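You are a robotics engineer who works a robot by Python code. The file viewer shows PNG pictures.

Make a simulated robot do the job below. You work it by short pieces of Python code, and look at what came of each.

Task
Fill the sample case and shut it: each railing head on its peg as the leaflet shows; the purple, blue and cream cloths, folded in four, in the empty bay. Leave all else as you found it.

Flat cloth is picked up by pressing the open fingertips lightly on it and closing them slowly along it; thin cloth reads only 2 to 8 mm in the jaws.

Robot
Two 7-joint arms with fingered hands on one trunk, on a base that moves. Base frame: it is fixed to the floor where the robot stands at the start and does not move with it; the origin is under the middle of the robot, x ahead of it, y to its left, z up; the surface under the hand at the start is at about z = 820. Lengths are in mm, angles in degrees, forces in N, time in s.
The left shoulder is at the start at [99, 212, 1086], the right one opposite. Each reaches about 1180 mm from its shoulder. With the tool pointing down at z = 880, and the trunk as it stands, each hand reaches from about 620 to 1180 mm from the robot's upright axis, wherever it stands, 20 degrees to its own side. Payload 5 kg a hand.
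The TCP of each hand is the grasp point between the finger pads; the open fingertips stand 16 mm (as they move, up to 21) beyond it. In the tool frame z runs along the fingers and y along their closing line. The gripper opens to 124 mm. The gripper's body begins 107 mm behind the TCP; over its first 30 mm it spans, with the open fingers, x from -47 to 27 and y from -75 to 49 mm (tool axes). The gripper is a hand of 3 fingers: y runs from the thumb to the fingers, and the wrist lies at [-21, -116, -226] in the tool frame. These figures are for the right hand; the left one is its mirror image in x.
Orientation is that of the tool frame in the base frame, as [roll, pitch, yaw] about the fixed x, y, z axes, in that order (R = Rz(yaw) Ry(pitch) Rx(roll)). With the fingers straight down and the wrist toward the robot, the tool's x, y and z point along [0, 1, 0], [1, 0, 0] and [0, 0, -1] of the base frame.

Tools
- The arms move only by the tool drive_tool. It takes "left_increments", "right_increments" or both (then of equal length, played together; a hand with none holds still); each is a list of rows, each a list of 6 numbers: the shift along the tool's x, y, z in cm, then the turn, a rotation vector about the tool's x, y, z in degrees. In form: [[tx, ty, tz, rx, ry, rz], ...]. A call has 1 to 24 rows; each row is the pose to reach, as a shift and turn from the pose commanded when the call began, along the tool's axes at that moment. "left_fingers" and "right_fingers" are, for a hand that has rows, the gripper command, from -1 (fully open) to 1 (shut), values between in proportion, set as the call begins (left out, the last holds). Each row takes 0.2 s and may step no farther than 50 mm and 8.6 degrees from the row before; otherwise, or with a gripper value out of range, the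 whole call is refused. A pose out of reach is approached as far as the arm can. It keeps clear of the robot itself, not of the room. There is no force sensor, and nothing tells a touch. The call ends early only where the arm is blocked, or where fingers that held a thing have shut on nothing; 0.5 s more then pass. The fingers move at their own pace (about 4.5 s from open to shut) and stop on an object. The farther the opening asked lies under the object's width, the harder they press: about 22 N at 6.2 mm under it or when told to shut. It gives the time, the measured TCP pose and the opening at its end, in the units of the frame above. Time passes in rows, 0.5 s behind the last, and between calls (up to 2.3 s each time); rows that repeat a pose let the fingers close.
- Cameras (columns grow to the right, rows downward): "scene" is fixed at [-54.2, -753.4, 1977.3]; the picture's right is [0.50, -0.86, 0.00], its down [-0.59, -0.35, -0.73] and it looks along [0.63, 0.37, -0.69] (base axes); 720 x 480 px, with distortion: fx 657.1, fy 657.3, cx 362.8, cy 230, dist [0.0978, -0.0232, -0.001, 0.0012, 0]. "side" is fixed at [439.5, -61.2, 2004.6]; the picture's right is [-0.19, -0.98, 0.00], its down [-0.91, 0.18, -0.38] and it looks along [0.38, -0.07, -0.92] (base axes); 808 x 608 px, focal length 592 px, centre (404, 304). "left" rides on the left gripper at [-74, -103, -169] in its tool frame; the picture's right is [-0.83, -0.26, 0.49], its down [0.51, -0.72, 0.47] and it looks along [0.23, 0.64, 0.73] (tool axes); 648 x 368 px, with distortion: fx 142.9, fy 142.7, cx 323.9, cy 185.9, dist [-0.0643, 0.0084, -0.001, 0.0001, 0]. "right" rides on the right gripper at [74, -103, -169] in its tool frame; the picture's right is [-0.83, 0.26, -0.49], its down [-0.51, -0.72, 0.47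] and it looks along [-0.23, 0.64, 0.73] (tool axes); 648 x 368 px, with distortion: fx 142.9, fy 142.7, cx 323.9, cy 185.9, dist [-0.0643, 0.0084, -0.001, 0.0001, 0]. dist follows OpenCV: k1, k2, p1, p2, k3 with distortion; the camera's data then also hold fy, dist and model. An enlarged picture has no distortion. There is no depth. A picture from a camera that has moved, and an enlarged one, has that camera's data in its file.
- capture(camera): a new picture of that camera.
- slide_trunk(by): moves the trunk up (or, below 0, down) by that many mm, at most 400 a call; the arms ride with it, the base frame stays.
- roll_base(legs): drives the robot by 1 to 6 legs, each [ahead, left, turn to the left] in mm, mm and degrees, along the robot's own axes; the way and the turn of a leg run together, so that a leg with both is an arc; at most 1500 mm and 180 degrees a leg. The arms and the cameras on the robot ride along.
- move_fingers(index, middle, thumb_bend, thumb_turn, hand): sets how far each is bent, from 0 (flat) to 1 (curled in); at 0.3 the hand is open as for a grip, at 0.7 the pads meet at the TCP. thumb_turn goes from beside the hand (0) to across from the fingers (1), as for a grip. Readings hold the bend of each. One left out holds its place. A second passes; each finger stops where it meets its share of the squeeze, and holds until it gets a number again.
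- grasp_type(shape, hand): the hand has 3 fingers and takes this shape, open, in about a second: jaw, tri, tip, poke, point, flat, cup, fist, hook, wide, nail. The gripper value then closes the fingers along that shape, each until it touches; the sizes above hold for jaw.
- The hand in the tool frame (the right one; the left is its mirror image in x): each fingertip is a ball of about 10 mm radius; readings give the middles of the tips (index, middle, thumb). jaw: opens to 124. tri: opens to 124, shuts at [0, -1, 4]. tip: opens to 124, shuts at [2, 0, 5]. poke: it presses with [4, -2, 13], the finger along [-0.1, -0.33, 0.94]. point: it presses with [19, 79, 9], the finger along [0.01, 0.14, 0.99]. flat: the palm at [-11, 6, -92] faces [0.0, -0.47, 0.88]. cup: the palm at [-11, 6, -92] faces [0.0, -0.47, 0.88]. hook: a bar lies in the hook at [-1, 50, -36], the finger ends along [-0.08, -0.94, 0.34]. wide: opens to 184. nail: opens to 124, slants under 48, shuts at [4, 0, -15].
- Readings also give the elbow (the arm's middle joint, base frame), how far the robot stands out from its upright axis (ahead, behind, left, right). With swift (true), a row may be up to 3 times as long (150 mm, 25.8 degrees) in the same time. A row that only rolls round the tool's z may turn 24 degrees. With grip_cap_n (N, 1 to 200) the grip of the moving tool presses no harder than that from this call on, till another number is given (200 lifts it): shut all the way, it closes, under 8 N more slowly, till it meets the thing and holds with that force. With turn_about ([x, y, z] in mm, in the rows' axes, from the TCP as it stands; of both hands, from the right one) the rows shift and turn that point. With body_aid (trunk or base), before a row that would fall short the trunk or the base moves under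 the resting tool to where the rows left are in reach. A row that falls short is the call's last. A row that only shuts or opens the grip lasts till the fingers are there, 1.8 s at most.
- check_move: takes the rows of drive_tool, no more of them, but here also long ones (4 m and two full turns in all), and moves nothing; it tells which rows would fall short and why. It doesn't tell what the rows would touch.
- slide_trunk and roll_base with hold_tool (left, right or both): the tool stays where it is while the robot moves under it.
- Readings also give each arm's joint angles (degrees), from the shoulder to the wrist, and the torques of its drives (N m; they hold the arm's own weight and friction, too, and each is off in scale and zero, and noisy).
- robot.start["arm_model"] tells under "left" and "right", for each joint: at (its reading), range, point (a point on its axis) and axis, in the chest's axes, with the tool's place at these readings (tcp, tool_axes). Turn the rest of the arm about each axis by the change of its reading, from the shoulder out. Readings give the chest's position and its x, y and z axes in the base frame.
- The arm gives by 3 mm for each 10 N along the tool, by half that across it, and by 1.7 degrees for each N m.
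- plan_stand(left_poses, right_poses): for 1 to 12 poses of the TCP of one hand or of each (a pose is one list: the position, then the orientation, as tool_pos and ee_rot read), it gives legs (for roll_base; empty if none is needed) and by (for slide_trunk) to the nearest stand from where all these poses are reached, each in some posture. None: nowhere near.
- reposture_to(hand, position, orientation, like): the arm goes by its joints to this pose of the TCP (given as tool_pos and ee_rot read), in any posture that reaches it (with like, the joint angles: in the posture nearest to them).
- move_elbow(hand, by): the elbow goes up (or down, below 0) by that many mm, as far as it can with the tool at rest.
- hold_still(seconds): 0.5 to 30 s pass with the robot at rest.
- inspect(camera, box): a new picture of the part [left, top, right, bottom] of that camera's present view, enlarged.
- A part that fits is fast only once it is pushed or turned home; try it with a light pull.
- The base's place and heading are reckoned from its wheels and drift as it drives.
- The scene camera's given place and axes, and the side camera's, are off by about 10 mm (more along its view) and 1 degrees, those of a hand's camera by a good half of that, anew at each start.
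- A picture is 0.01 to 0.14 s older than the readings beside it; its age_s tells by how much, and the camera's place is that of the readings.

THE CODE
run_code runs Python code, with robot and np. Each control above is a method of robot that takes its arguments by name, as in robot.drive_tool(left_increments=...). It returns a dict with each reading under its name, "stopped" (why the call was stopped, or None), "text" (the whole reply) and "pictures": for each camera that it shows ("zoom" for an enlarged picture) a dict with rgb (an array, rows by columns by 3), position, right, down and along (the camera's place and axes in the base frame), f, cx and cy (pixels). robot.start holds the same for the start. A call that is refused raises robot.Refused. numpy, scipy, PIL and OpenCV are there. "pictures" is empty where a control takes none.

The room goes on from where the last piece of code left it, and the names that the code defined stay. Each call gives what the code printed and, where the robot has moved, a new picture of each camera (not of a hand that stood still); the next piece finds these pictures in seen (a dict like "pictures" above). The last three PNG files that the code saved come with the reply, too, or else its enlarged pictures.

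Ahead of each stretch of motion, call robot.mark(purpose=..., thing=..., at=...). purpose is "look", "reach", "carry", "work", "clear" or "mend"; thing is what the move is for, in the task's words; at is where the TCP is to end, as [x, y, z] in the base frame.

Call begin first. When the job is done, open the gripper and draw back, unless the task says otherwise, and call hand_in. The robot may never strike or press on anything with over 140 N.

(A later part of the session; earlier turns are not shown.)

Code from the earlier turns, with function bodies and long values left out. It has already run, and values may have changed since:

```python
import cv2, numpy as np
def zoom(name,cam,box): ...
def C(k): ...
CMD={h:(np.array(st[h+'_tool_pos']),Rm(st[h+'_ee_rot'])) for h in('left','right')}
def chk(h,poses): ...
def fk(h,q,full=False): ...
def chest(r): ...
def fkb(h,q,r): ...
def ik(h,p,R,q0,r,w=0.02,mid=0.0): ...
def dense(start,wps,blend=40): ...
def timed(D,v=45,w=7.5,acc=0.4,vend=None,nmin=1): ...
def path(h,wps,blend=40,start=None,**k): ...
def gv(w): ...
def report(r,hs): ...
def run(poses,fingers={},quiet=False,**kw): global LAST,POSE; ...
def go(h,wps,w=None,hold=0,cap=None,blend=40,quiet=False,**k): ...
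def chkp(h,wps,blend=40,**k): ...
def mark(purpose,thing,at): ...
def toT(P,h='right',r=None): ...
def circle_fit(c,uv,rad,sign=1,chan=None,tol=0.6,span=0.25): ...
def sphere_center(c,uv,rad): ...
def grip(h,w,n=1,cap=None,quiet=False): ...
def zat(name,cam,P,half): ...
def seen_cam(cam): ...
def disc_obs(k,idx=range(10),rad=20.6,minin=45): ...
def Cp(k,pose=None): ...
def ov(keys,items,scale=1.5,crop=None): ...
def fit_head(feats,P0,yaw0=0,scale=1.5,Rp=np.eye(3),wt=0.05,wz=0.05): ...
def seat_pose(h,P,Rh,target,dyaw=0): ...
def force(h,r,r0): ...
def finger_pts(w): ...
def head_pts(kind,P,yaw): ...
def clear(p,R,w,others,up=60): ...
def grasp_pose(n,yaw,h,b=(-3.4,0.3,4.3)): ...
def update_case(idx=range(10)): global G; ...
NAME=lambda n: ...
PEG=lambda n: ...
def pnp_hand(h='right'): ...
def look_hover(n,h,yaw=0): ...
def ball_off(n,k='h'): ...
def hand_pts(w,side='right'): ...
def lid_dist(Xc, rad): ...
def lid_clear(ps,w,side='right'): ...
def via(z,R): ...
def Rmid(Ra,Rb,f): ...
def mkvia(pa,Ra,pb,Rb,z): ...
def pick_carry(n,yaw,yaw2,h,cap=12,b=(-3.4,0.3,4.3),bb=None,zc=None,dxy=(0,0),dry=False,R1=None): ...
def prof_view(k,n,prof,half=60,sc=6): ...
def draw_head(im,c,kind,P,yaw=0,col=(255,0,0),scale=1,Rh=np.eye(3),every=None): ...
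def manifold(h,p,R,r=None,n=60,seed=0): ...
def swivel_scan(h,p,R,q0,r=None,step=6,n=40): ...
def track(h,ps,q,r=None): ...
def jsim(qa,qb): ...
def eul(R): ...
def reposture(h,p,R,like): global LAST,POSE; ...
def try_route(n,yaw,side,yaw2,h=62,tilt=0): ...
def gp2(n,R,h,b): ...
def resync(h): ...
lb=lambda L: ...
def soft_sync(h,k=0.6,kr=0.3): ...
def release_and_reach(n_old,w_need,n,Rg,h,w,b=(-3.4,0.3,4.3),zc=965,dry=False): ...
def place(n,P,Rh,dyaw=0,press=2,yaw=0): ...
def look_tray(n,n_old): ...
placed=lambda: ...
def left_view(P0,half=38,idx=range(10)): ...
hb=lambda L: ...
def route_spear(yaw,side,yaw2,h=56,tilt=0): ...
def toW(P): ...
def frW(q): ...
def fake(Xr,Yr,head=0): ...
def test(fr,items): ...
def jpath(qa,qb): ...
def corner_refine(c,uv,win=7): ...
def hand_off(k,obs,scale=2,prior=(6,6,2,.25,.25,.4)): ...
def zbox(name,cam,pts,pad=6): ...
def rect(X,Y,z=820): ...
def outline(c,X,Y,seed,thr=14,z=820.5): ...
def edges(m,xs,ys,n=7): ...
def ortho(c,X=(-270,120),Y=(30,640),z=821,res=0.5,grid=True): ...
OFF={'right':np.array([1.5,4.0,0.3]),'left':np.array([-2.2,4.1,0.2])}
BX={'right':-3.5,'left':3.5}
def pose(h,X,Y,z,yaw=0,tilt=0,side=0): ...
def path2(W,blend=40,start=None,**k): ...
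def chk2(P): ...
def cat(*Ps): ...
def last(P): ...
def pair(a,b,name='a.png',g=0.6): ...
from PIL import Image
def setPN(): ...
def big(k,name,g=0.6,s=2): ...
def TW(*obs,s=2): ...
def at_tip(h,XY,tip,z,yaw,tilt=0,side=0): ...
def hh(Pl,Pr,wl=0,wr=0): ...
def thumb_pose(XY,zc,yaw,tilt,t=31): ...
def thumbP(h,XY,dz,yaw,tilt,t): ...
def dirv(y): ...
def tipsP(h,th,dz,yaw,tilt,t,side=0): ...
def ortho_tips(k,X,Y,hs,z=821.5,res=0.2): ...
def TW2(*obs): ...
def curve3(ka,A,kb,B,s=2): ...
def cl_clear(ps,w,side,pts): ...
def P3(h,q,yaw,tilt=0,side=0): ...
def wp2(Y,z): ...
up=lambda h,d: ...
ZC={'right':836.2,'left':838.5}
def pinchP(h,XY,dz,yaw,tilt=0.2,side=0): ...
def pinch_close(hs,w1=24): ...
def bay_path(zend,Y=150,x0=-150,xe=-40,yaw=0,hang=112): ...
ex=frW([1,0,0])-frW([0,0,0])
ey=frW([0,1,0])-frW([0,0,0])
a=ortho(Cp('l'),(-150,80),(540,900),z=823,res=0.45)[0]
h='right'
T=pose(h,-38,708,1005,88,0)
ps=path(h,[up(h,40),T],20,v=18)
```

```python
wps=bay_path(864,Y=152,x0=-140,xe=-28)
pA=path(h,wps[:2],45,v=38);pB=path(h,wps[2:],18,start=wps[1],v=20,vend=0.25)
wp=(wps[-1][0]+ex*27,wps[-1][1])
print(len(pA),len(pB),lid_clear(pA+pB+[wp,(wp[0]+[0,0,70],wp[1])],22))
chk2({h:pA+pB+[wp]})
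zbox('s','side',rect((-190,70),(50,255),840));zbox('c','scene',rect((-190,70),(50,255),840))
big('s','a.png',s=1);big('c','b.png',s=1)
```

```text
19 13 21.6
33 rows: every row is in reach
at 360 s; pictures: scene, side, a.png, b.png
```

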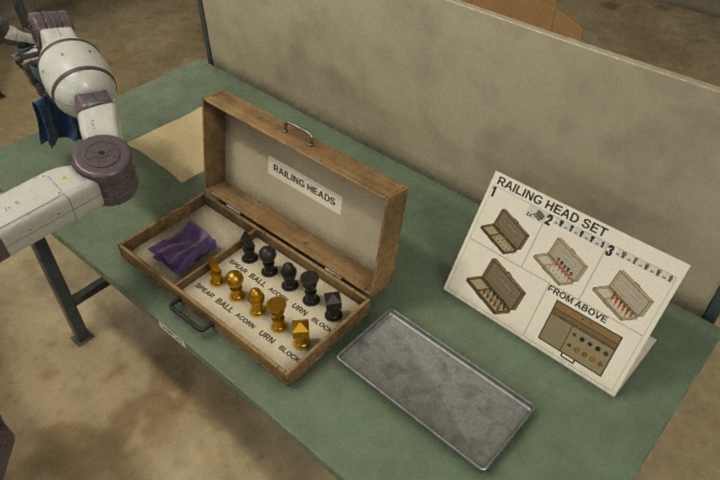

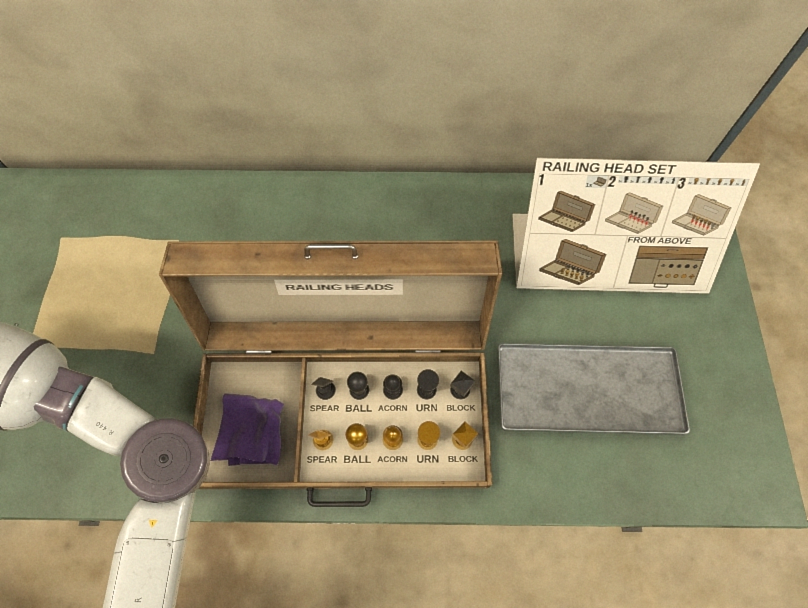

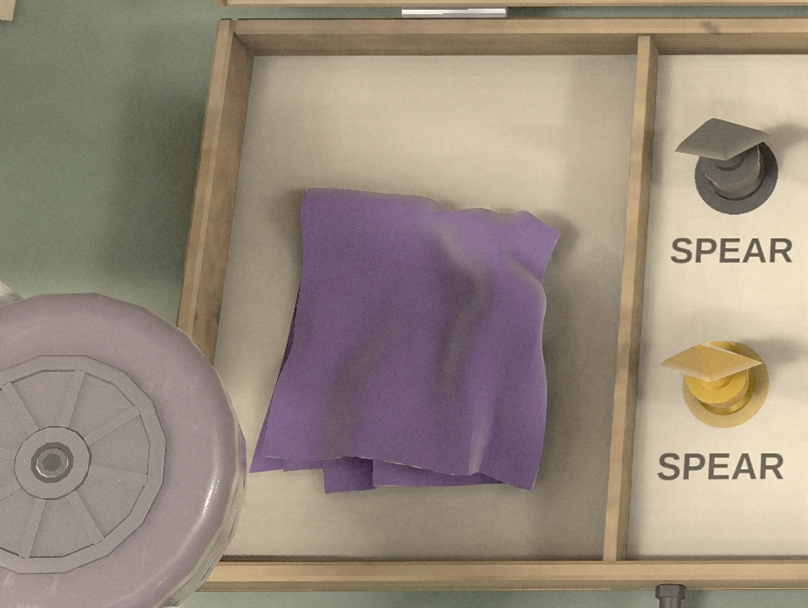

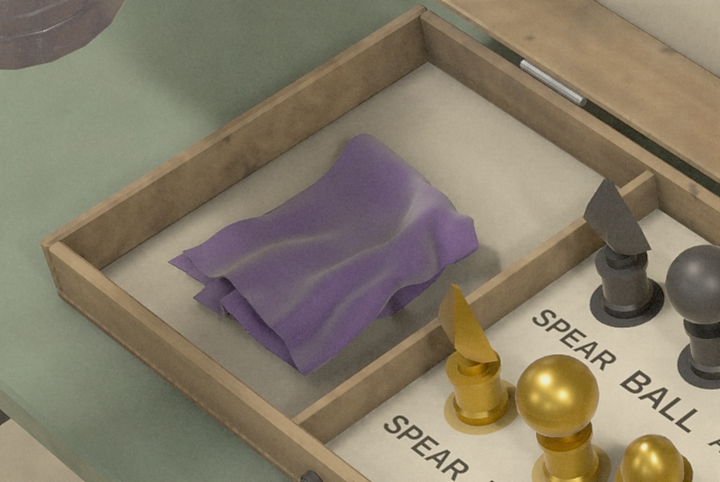

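```python
mark('carry','blue cloth',wps[-1][0])
r=run({h:pA})
assert r['right_grip_width']>4, 'grip changed'
r=run({h:pB})
setPN()
zbox('r','right',rect((-190,70),(50,255),840));zbox('c','scene',rect((-190,70),(50,255),840))
big('r','a.png',s=1.5);big('c','b.png',s=1)
```

```text
t 364.4 stopped None
  right [ 672.6  212.  1014.5] err [-0.45  0.34 -0.2 ] [ 0.15 -0.24 -0.21] w 7.5 q [134.7, 72.9, -75.6, 132.0, 75.1, -85.5, 58.6] tips [[7.1, 10.8, 4.2], [-15.1, 11.5, 3.6], [-0.3, -9.2, 2.4]]
t 367.5 stopped None
  right [782.5 181.1 863.6] err [-0.57  0.38 -0.1 ] [-0.08  0.12 -0.11] w 7.5 q [121.1, 66.6, -83.0, 119.5, 59.0, -71.1, 56.8] tips [[7.1, 10.8, 4.2], [-15.1, 11.5, 3.6], [-0.3, -9.2, 2.4]]
at 368 s; pictures: scene, right, side, a.png, b.png
```

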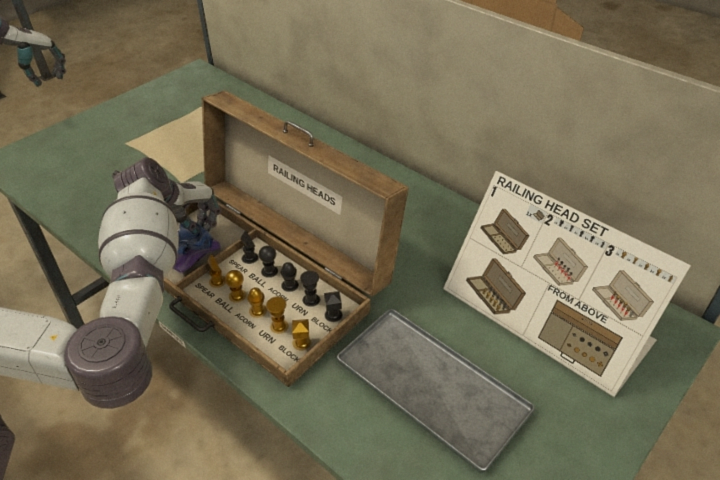

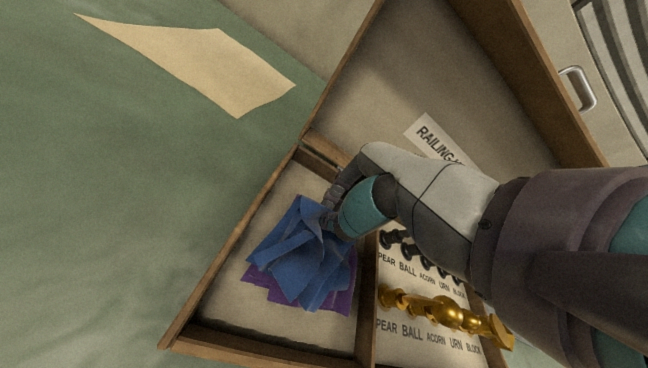

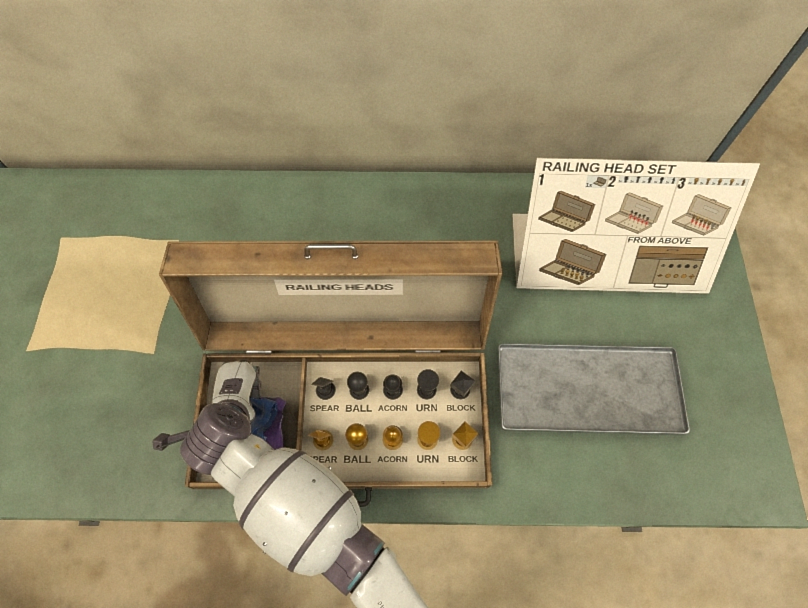

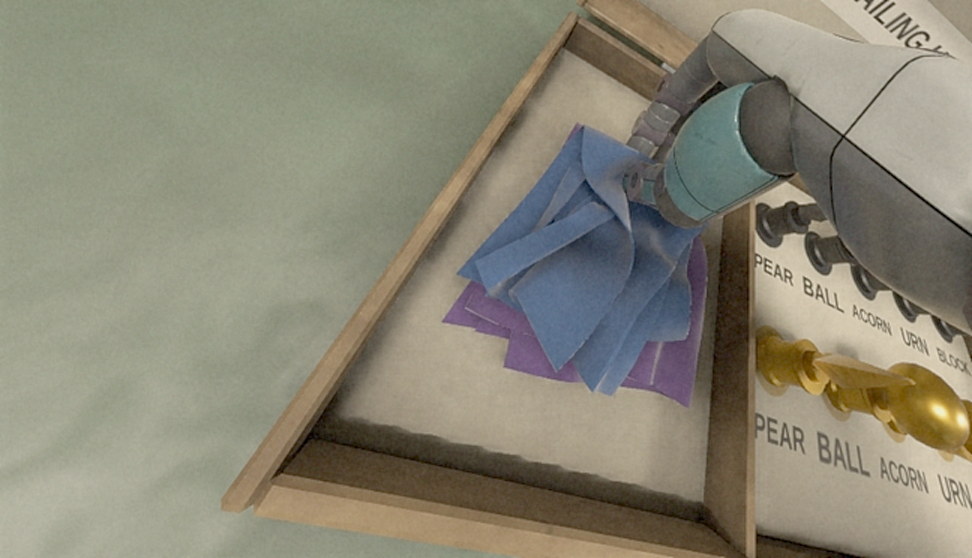

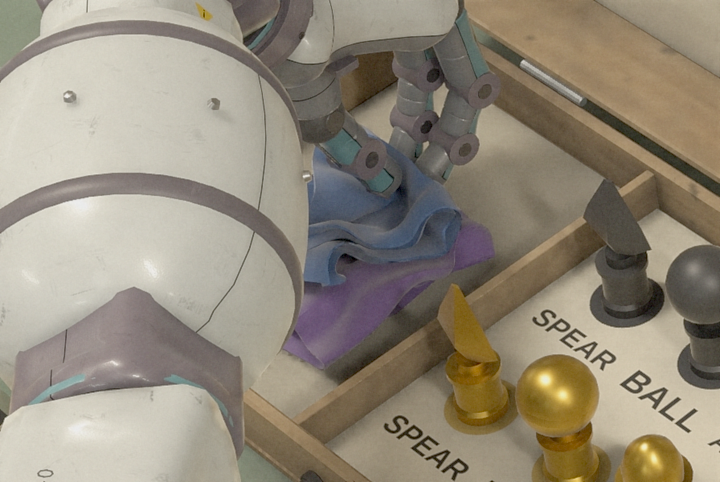

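```python
zbox('r','right',rect((-150,0),(85,225),845))
big('r','a.png',s=2,g=0.7)
a=ortho(Cp('r'),(-190,70),(50,255),z=845,res=0.3)[0];Image.fromarray(a).save('b.png')
zbox('c','scene',rect((-130,10),(70,200),845));big('c','c.png',s=1.3,g=0.55)
```

```text
at 368 s; pictures: a.png, b.png, c.png
```

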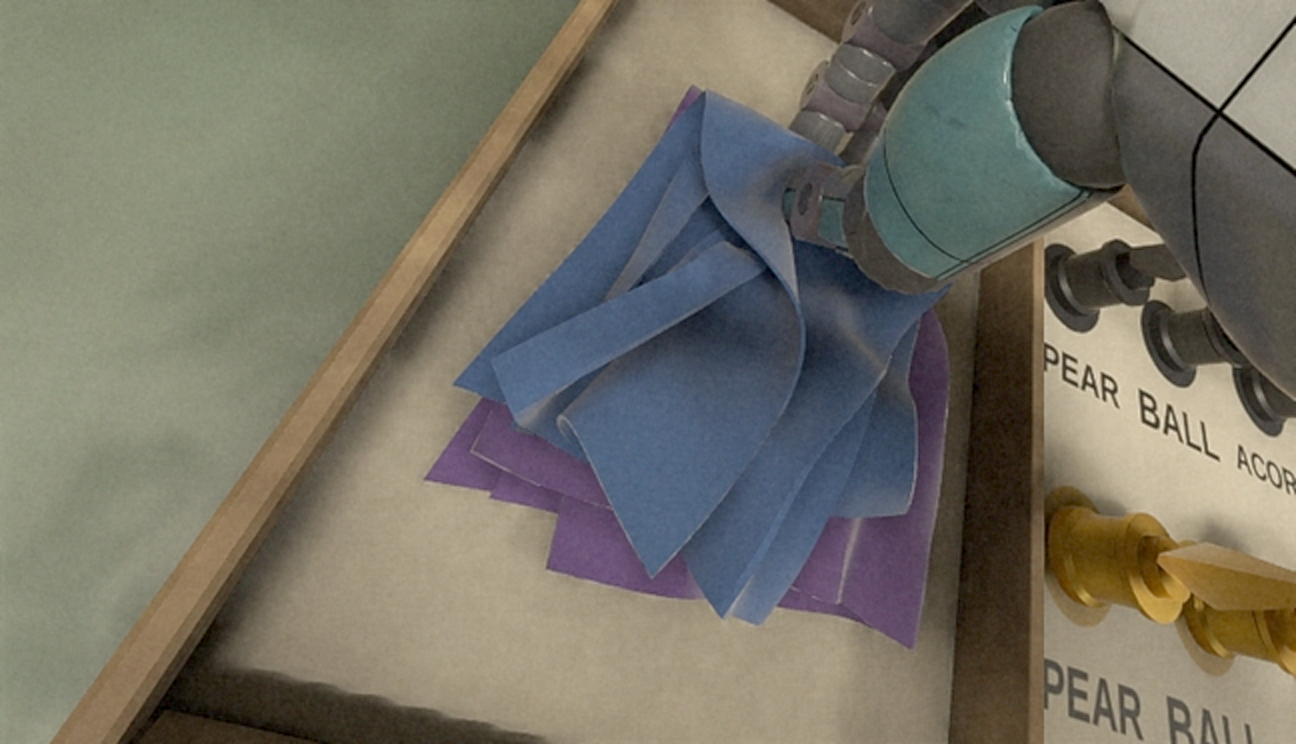

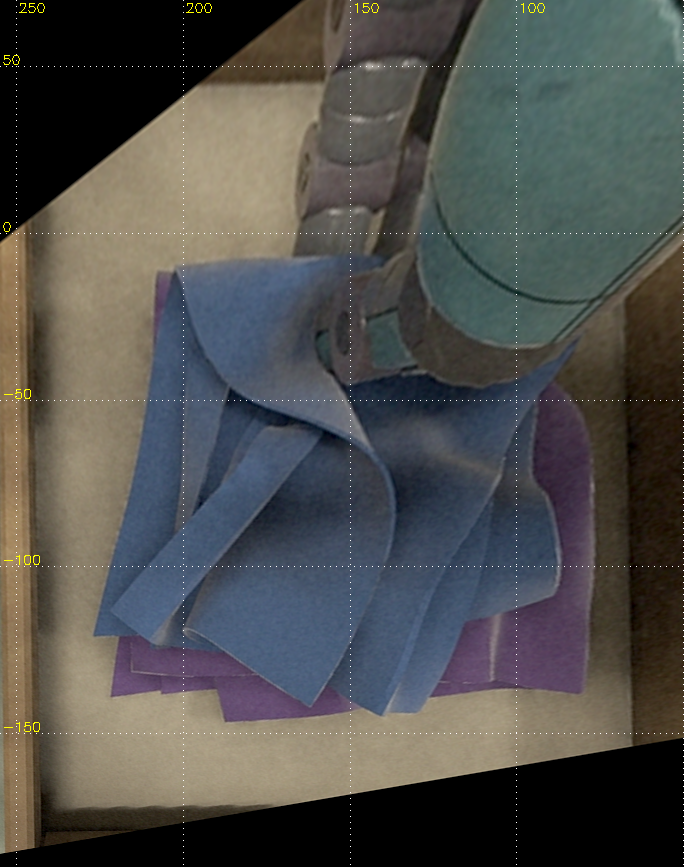

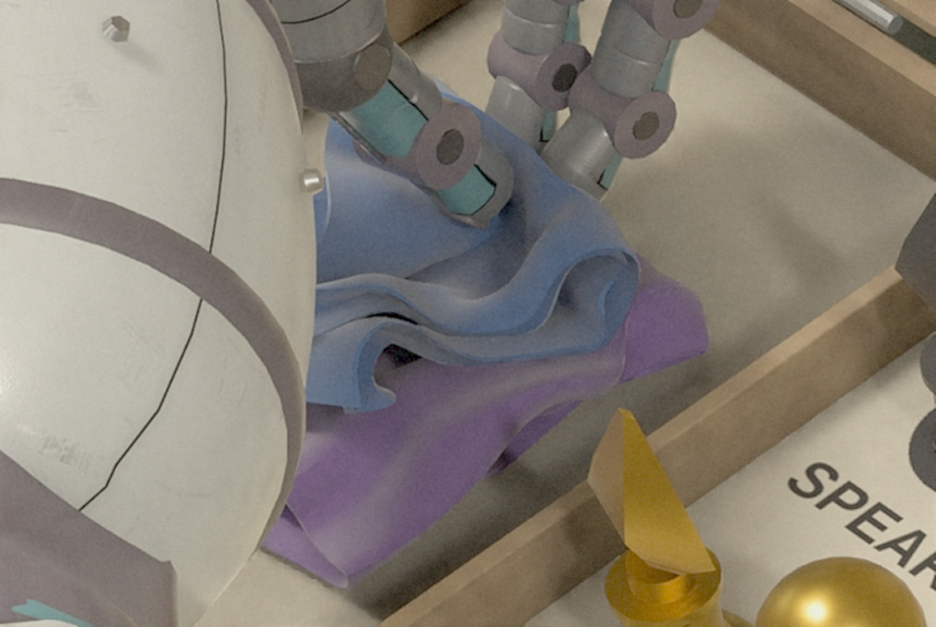

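```python
print(BX)
def duo(Xc,Y,z,sep=88,yaw=0,sl=0,sr=0):
    a=np.radians(yaw);d=np.array([np.cos(a),np.sin(a)])*sep/2
    return {'right':pinchP('right',(Xc+d[0],Y+d[1]),z-ZC['right'],90+yaw,side=sr),'left':pinchP('left',(Xc-d[0],Y-d[1]),z-ZC['right'],-90+yaw,side=sl)}
for sep in(80,88,95):
    D=duo(-55,480,836,sep);print(sep,hh(D['left'],D['right'],42,42),hh(D['left'],D['right'],6,6))
for sep in(88,):
    S=[duo(-55,480,900,sep),duo(-55,480,834,sep),duo(-55,480,1005,sep),duo(-65,90,1005,sep),duo(-65,90,975,sep),duo(-65,200,866,sep),duo(-65,225,866,sep),duo(-65,225,940,sep)]
    full={'right':[pose('right',-75,175,1012,10,0),pose('right',-55,370,1000,90,0)]+[s['right'] for s in S],
          'left':[pose('left',-60,780,1000,-45,0),pose('left',-110,640,1000,-90,0)]+[s['left'] for s in S]}
    chk2(full)
    print(lid_clear(full['right'],20),lid_clear(full['left'],20,'left'))
```

```text
{'right': -3.5, 'left': 3.5}
80 (14.1, array([  15.,    5., -115.,   20.]), array([   8.,    5., -115.,   20.])) (14.1, array([  15.,    5., -115.,   20.]), array([   8.,    5., -115.,   20.]))
88 (22.0, array([  15.,    5., -115.,   20.]), array([   8.,    5., -115.,   20.])) (22.0, array([  15.,    5., -115.,   20.]), array([   8.,    5., -115.,   20.]))
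95 (28.9, array([  15.,    5., -115.,   20.]), array([   8.,    5., -115.,   20.])) (28.9, array([  15.,    5., -115.,   20.]), array([   8.,    5., -115.,   20.]))
10 rows: every row is in reach
59.9 141.9
at 368 s; pictures: scene, side
```

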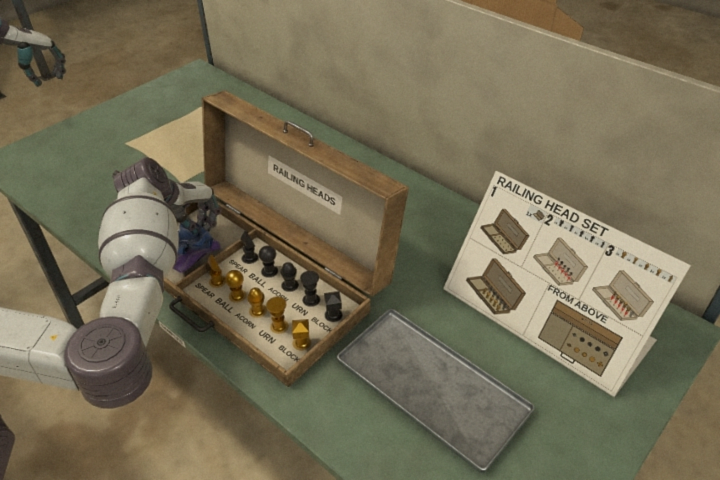

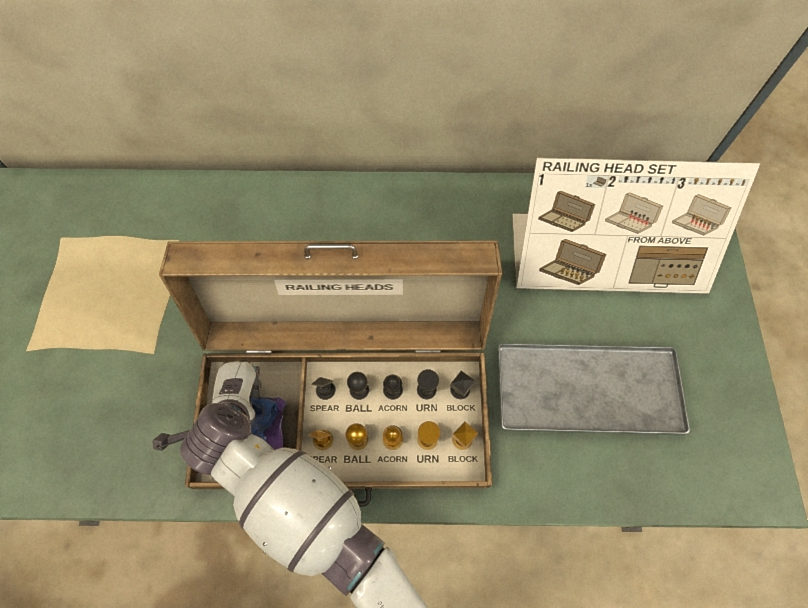

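```python
for sep in(30,60,75):
    full={'right':[pose('right',-75,175,1012,10,0),pose('right',-55,370,1000,90,0),duo(-55,480,950,sep)['right']],
          'left':[pose('left',-60,780,1000,-45,0),pose('left',-110,640,1000,-90,0),duo(-55,480,950,sep)['left']]}
    print(sep,end=' ');chk2(full)
```

```text
30 3 rows: every row is in reach
60 3 rows: every row is in reach
75 3 rows: every row is in reach
at 368 s; pictures: scene, side
```

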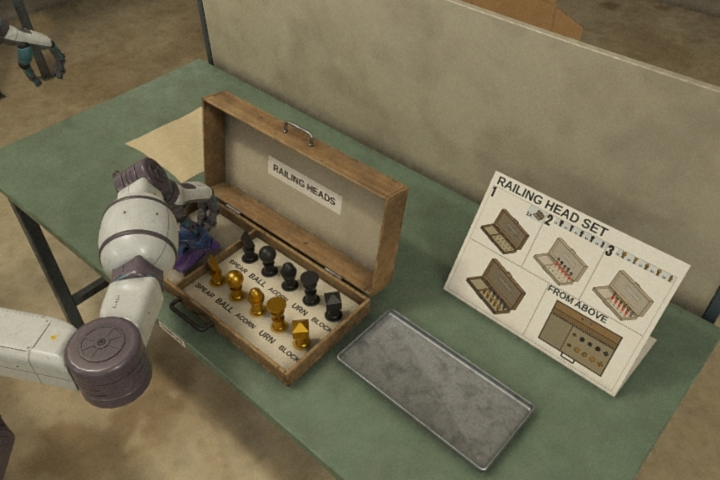

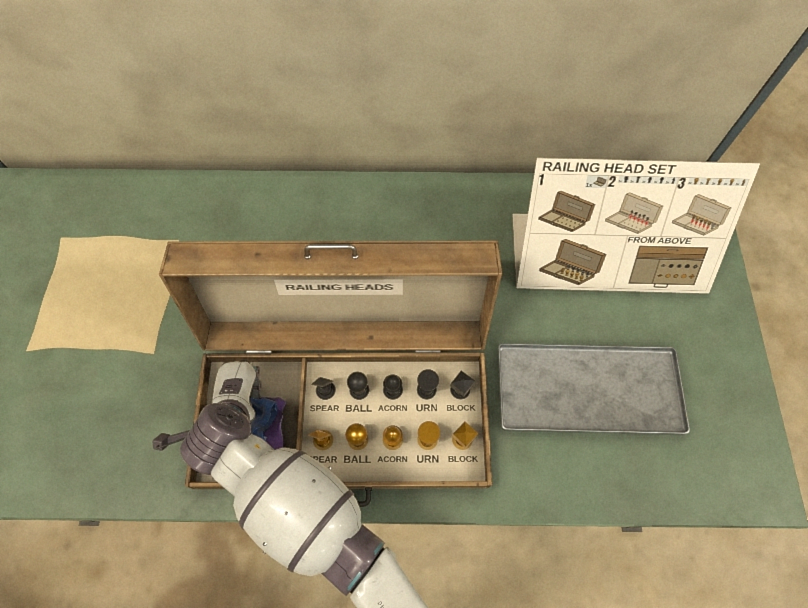

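```python
h='right'
pR1=path(h,[pose(h,-48,152,915,0,0),pose(h,-80,158,1008,3,0)],30,v=22)
Wn={'right':[pose(h,-70,290,1012,60,0),pose(h,-55,385,990,90,0)],
    'left':[pose('left',-40,800,985,-45,0),pose('left',-130,620,950,-90,0)]}
Pn=path2(Wn,60,start={'right':pR1[-1],'left':CMD['left']},v=36)
print(len(pR1),len(Pn['right']),lid_clear(pR1+Pn['right'],8),min(hh(a,b,42,8)[0] for a,b in zip(Pn['left'],Pn['right'])))
ok=chk2({'right':pR1+Pn['right'],'left':[CMD['left']]*len(pR1)+Pn['left']})
assert ok
mark('mend','blue cloth',Wn['right'][-1][0])
r=run({h:pR1})
assert r['right_grip_width']>4
r=run(Pn)
setPN();T=CMD['right']
zat('r','right',T[0]-[0,0,70],80);zat('l','left',T[0]-[0,0,70],60);pair('r','l','a.png')
zat('s','scene',T[0]-[0,0,70],60);big('s','b.png',s=1)
```

```text
9 14 55.5 130.0
23 rows: every row is in reach
t 369.6 stopped None
  right [ 732.4  197.6 1008.2] err [-0.78  0.43  0.5 ] [-0.31 -0.05  0.09] w 7.5 q [131.9, 68.7, -76.1, 123.7, 73.1, -81.8, 51.6] tips [[7.1, 10.8, 4.2], [-15.1, 11.5, 3.6], [-0.3, -9.2, 2.4]]
t 373.0 stopped None
  right [799.1 412.1 989.5] err [-0.6   0.46 -0.2 ] [-0.14 -0.18  0.09] w 7.5 q [124.7, 43.1, -72.0, 101.6, 111.4, -75.0, -31.5] tips [[7.1, 10.8, 4.2], [-15.1, 11.5, 3.6], [0.3, -9.5, 2.3]]
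  left [777.9 656.6 950.5] err [ 0.33 -0.27  0.7 ] [-0.02 -0.1  -0.01] w 41.5 q [117.7, 60.4, -67.6, 113.8, 113.9, -75.2, -36.7] tips [[-8.9, 30.3, 5.0], [16.3, 29.7, 4.9], [0.1, -32.4, 3.2]]
at 374 s; pictures: scene, right, left, side, a.png, b.png
```

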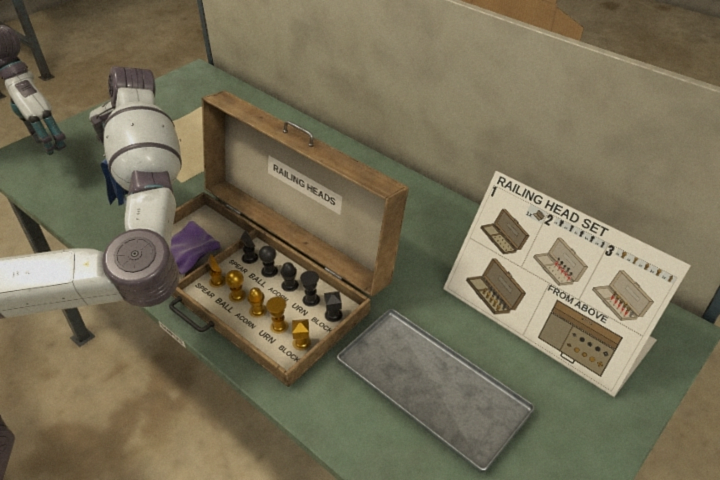

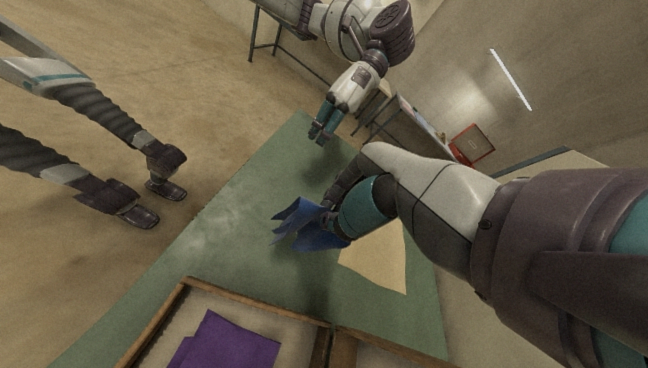

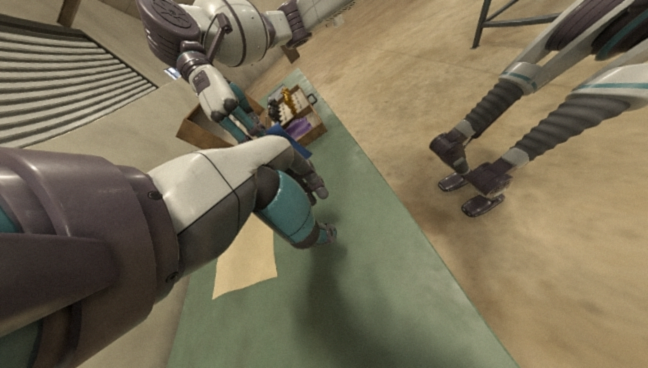

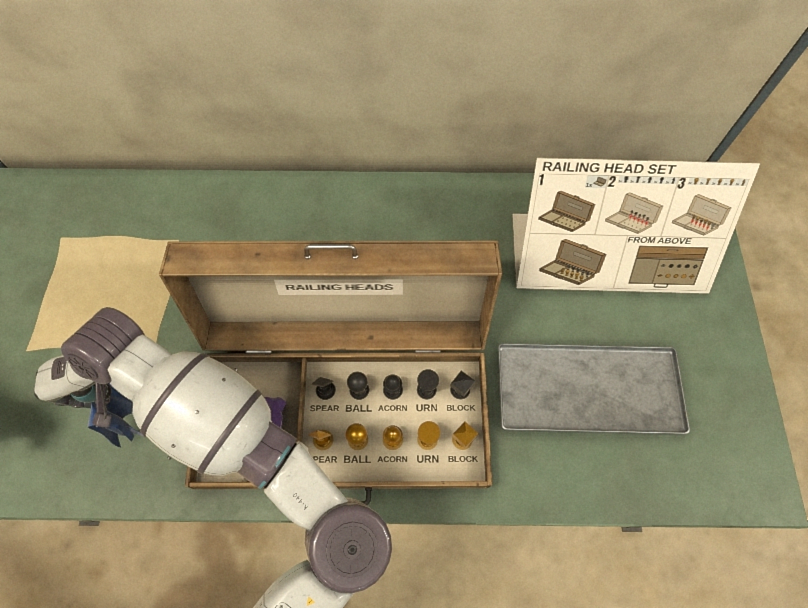

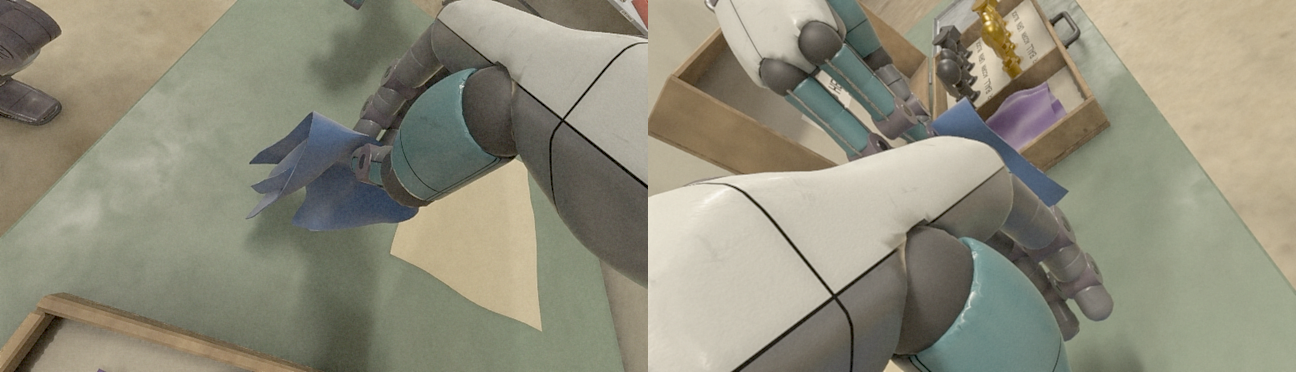

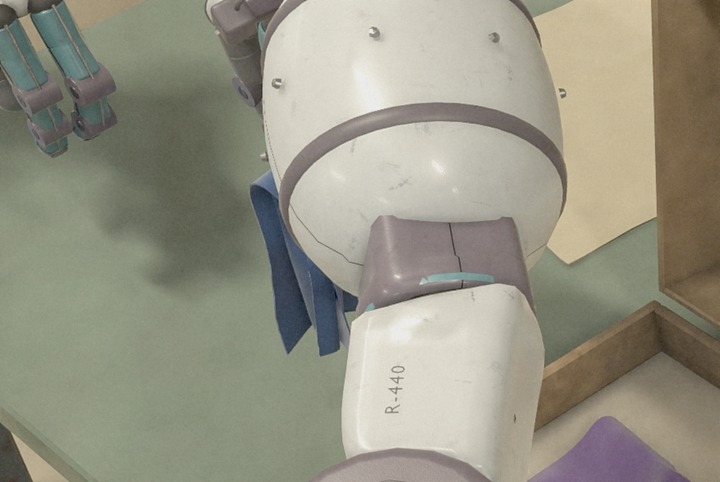

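```python
zoom('r','right',[262,180,368,262]);big('r','a.png',s=2,g=0.6)
zoom('s','side',[60,375,160,460]);big('s','b.png',s=1,g=0.5)
zoom('c','scene',[80,140,160,220]);big('c','c.png',s=1.3,g=0.5)
```

```text
at 374 s; pictures: a.png, b.png, c.png
```

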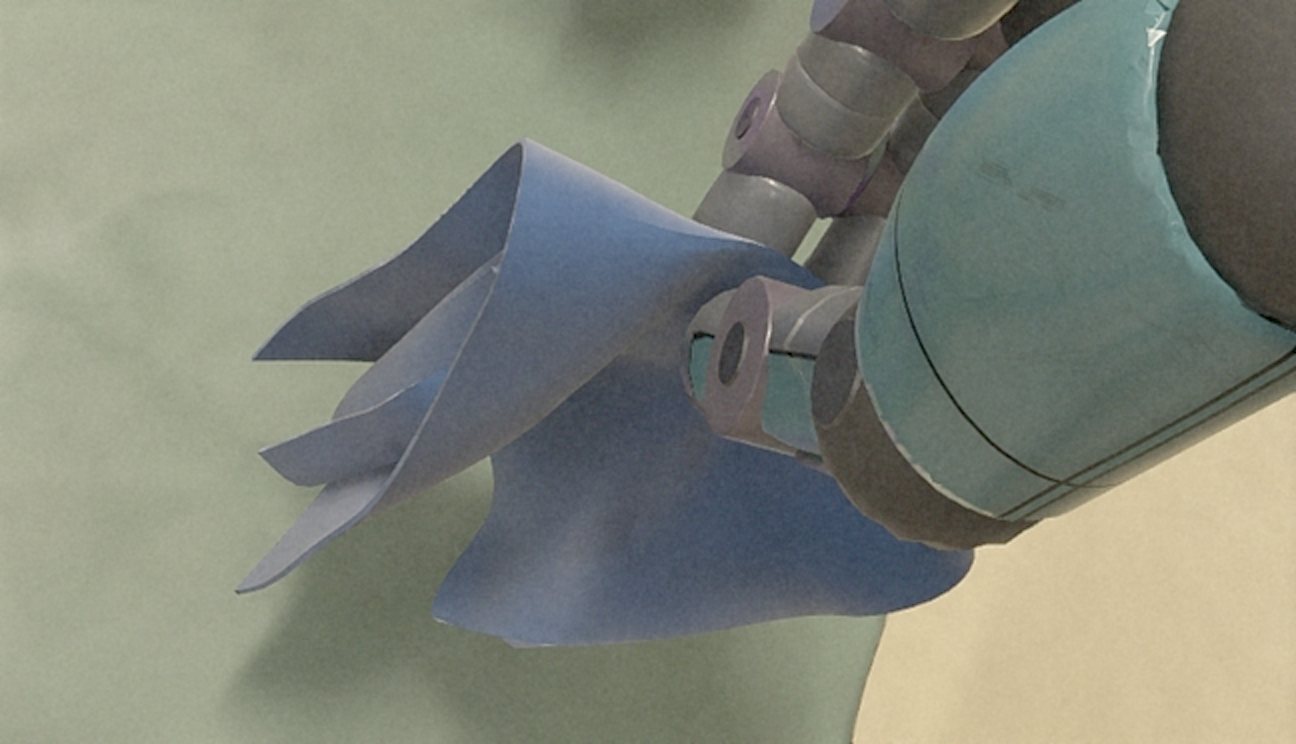

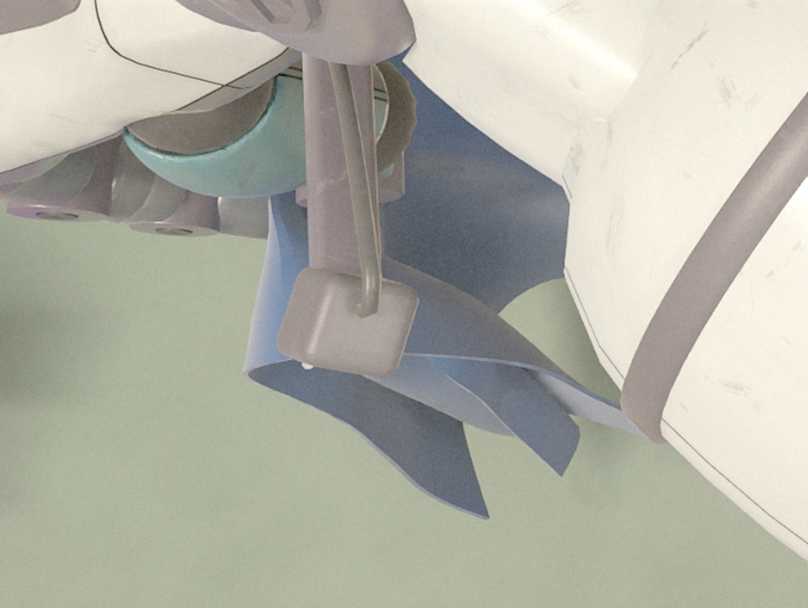

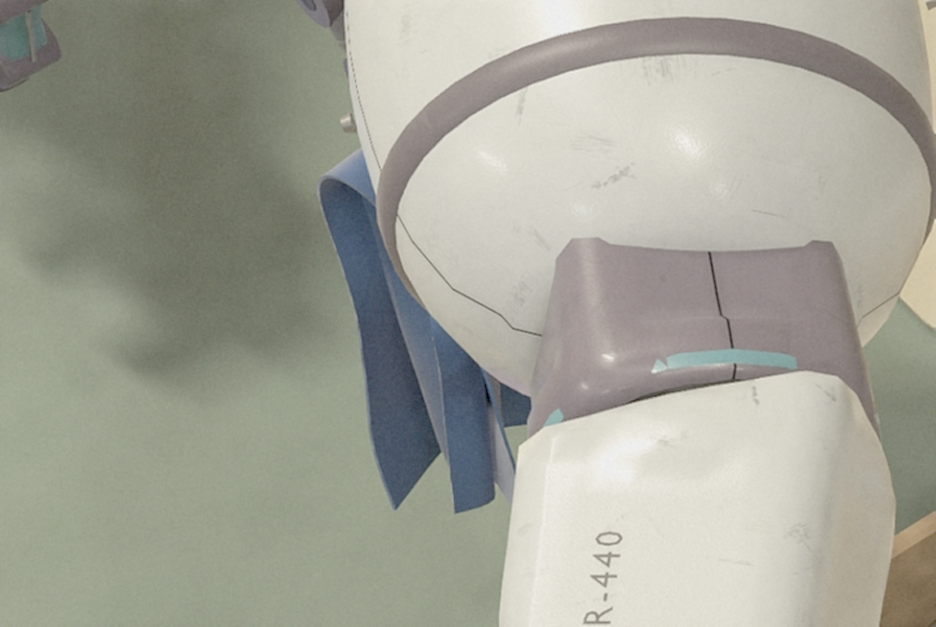

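```python
for n,o in dict(A=[('r',(524,140),2),('s',(246,372),1),('c',(325,182),1.3)],B=[('r',(255,358),2),('s',(488,518),1),('c',(395,510),1.3)],C=[('r',(262,452),2),('s',(563,475),1),('c',(455,512),1.3)],D=[('r',(238,592),2),('s',(660,443),1)],E=[('r',(498,262),2),('c',(376,205),1.3)],notch=[('r',(492,455),2),('s',(498,313),1)]).items():
    print(n,TW2(*o))
print(toW(CMD['right'][0]+OFF['right']))
```

```text
A (array([-109.5,  390.1,  988.1]), [0.4, 1.0, 1.0])
B (array([-123.7,  382.4,  867.3]), [0.5, 0.2, 0.4])
C (array([-112.7,  363.9,  869.9]), [0.5, 0.1, 0.5])
D (array([-104.7,  335.8,  877.9]), [0.8, 0.8])
E (array([-104.8,  368.6,  987.6]), [0.3, 0.3])
notch (array([-78.8, 366.7, 919.4]), [1.7, 1.7])
[-58.5 385.  990. ]
at 374 s; pictures: none, as the robot has not moved
```

```python
def head_clear(ps,w,side='right'):
    F=hand_pts(w,side);out=[]
    boxes={'gold':([-125,-300,829],[-85,37,925]),'black':([-15,-300,829],[25,37,925]),'divider':([-185,45,829],[60,55,862]),'leftwall':([-192,246,819],[72,256,862]),'front':([-193,-320,819],[-184,256,862]),'back':([59,-320,819],[73,256,866])}
    res={}
    for k,(lo,hi) in boxes.items():
        m=1e9
        for p,R in ps:
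            Q=np.array([toW(q) for q in F[:,:3]@R.T+p+OFF[side]]);d=np.linalg.norm(np.maximum(0,np.maximum(np.array(lo)-Q,Q-np.array(hi))),axis=1)-F[:,3];m=min(m,d.min())
        res[k]=round(float(m),1)
    return res
wps=[pose(h,-66,310,952,90,0),pose(h,-72,245,934,90,0),pose(h,-74,190,906,90,0),pose(h,-74,150,883,90,0),pose(h,-74,124,867,90,0)]
pB=path(h,wps,30,v=16,vend=0.25)
wp=(wps[-1][0]-ey*16,wps[-1][1])
print(len(pB),head_clear(pB,8),head_clear([wp,(wp[0]+[0,0,60],wp[1])],24),lid_clear(pB+[wp],22))
chk2({h:pB+[wp]})
```

```text
21 {'gold': 23.5, 'black': 51.8, 'divider': 38.0, 'leftwall': 43.2, 'front': 87.1, 'back': 109.6} {'gold': 9.4, 'black': 44.1, 'divider': 16.7, 'leftwall': 89.8, 'front': 87.1, 'back': 109.6} 113.5
22 rows: every row is in reach
at 374 s; pictures: scene, side
```

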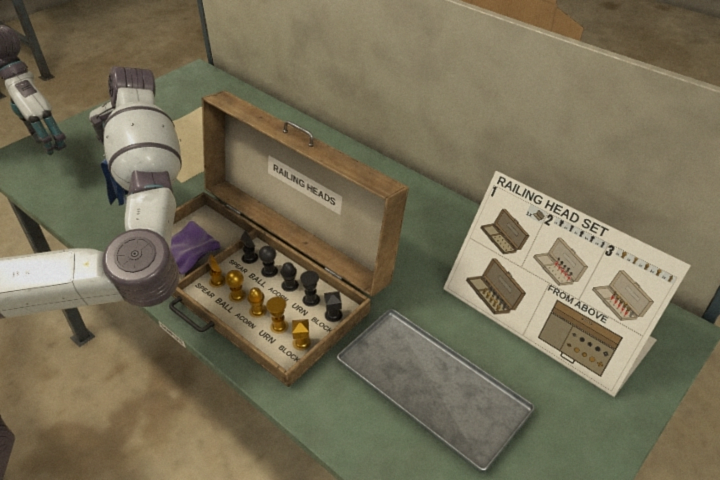

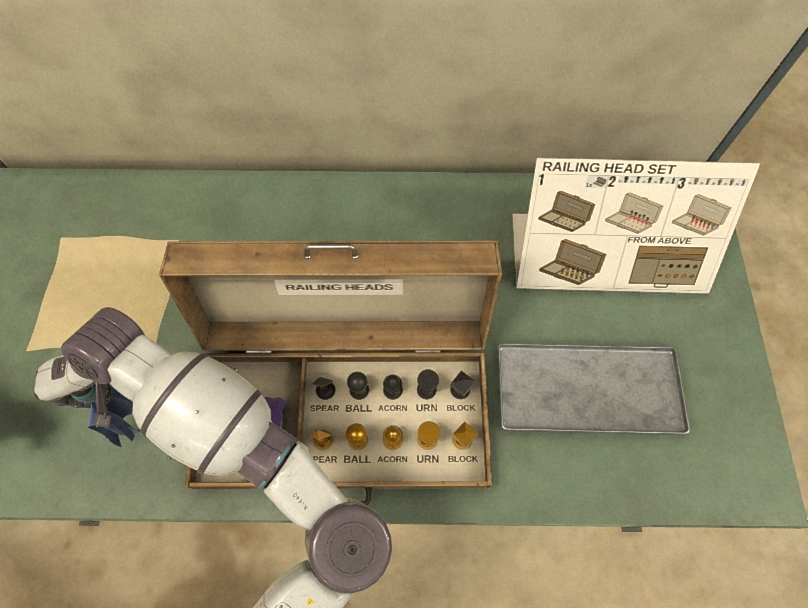

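```python
wps=[pose(h,-60,310,952,90,0),pose(h,-63,245,934,90,0),pose(h,-64,190,906,90,0),pose(h,-64,150,883,90,0),pose(h,-64,126,868,90,0)]
pB=path(h,wps,30,v=16,vend=0.25)
print(head_clear(pB,8))
mark('carry','blue cloth',wps[-1][0])
r=run({h:pB})
setPN()
zbox('r','right',rect((-170,50),(70,255),845));big('r','a.png',s=2,g=0.7)
a=ortho(Cp('r'),(-190,70),(50,265),z=848,res=0.3)[0];Image.fromarray(a).save('b.png')
zbox('s','side',rect((-190,70),(50,255),840));big('s','c.png',s=1)
```

```text
{'gold': 28.8, 'black': 45.6, 'divider': 40.3, 'leftwall': 43.4, 'front': 97.1, 'back': 99.7}
t 379.1 stopped None
  right [738.2 160.6 867.4] err [-0.21  0.76 -0.3 ] [ 0.06 -0.22 -0.01] w 7.5 q [112.4, 65.7, -70.5, 98.9, 117.0, -77.7, -59.8] tips [[7.1, 10.8, 4.2], [-15.1, 11.5, 3.6], [0.3, -9.5, 2.3]]
at 379 s; pictures: scene, right, side, a.png, b.png, c.png
```

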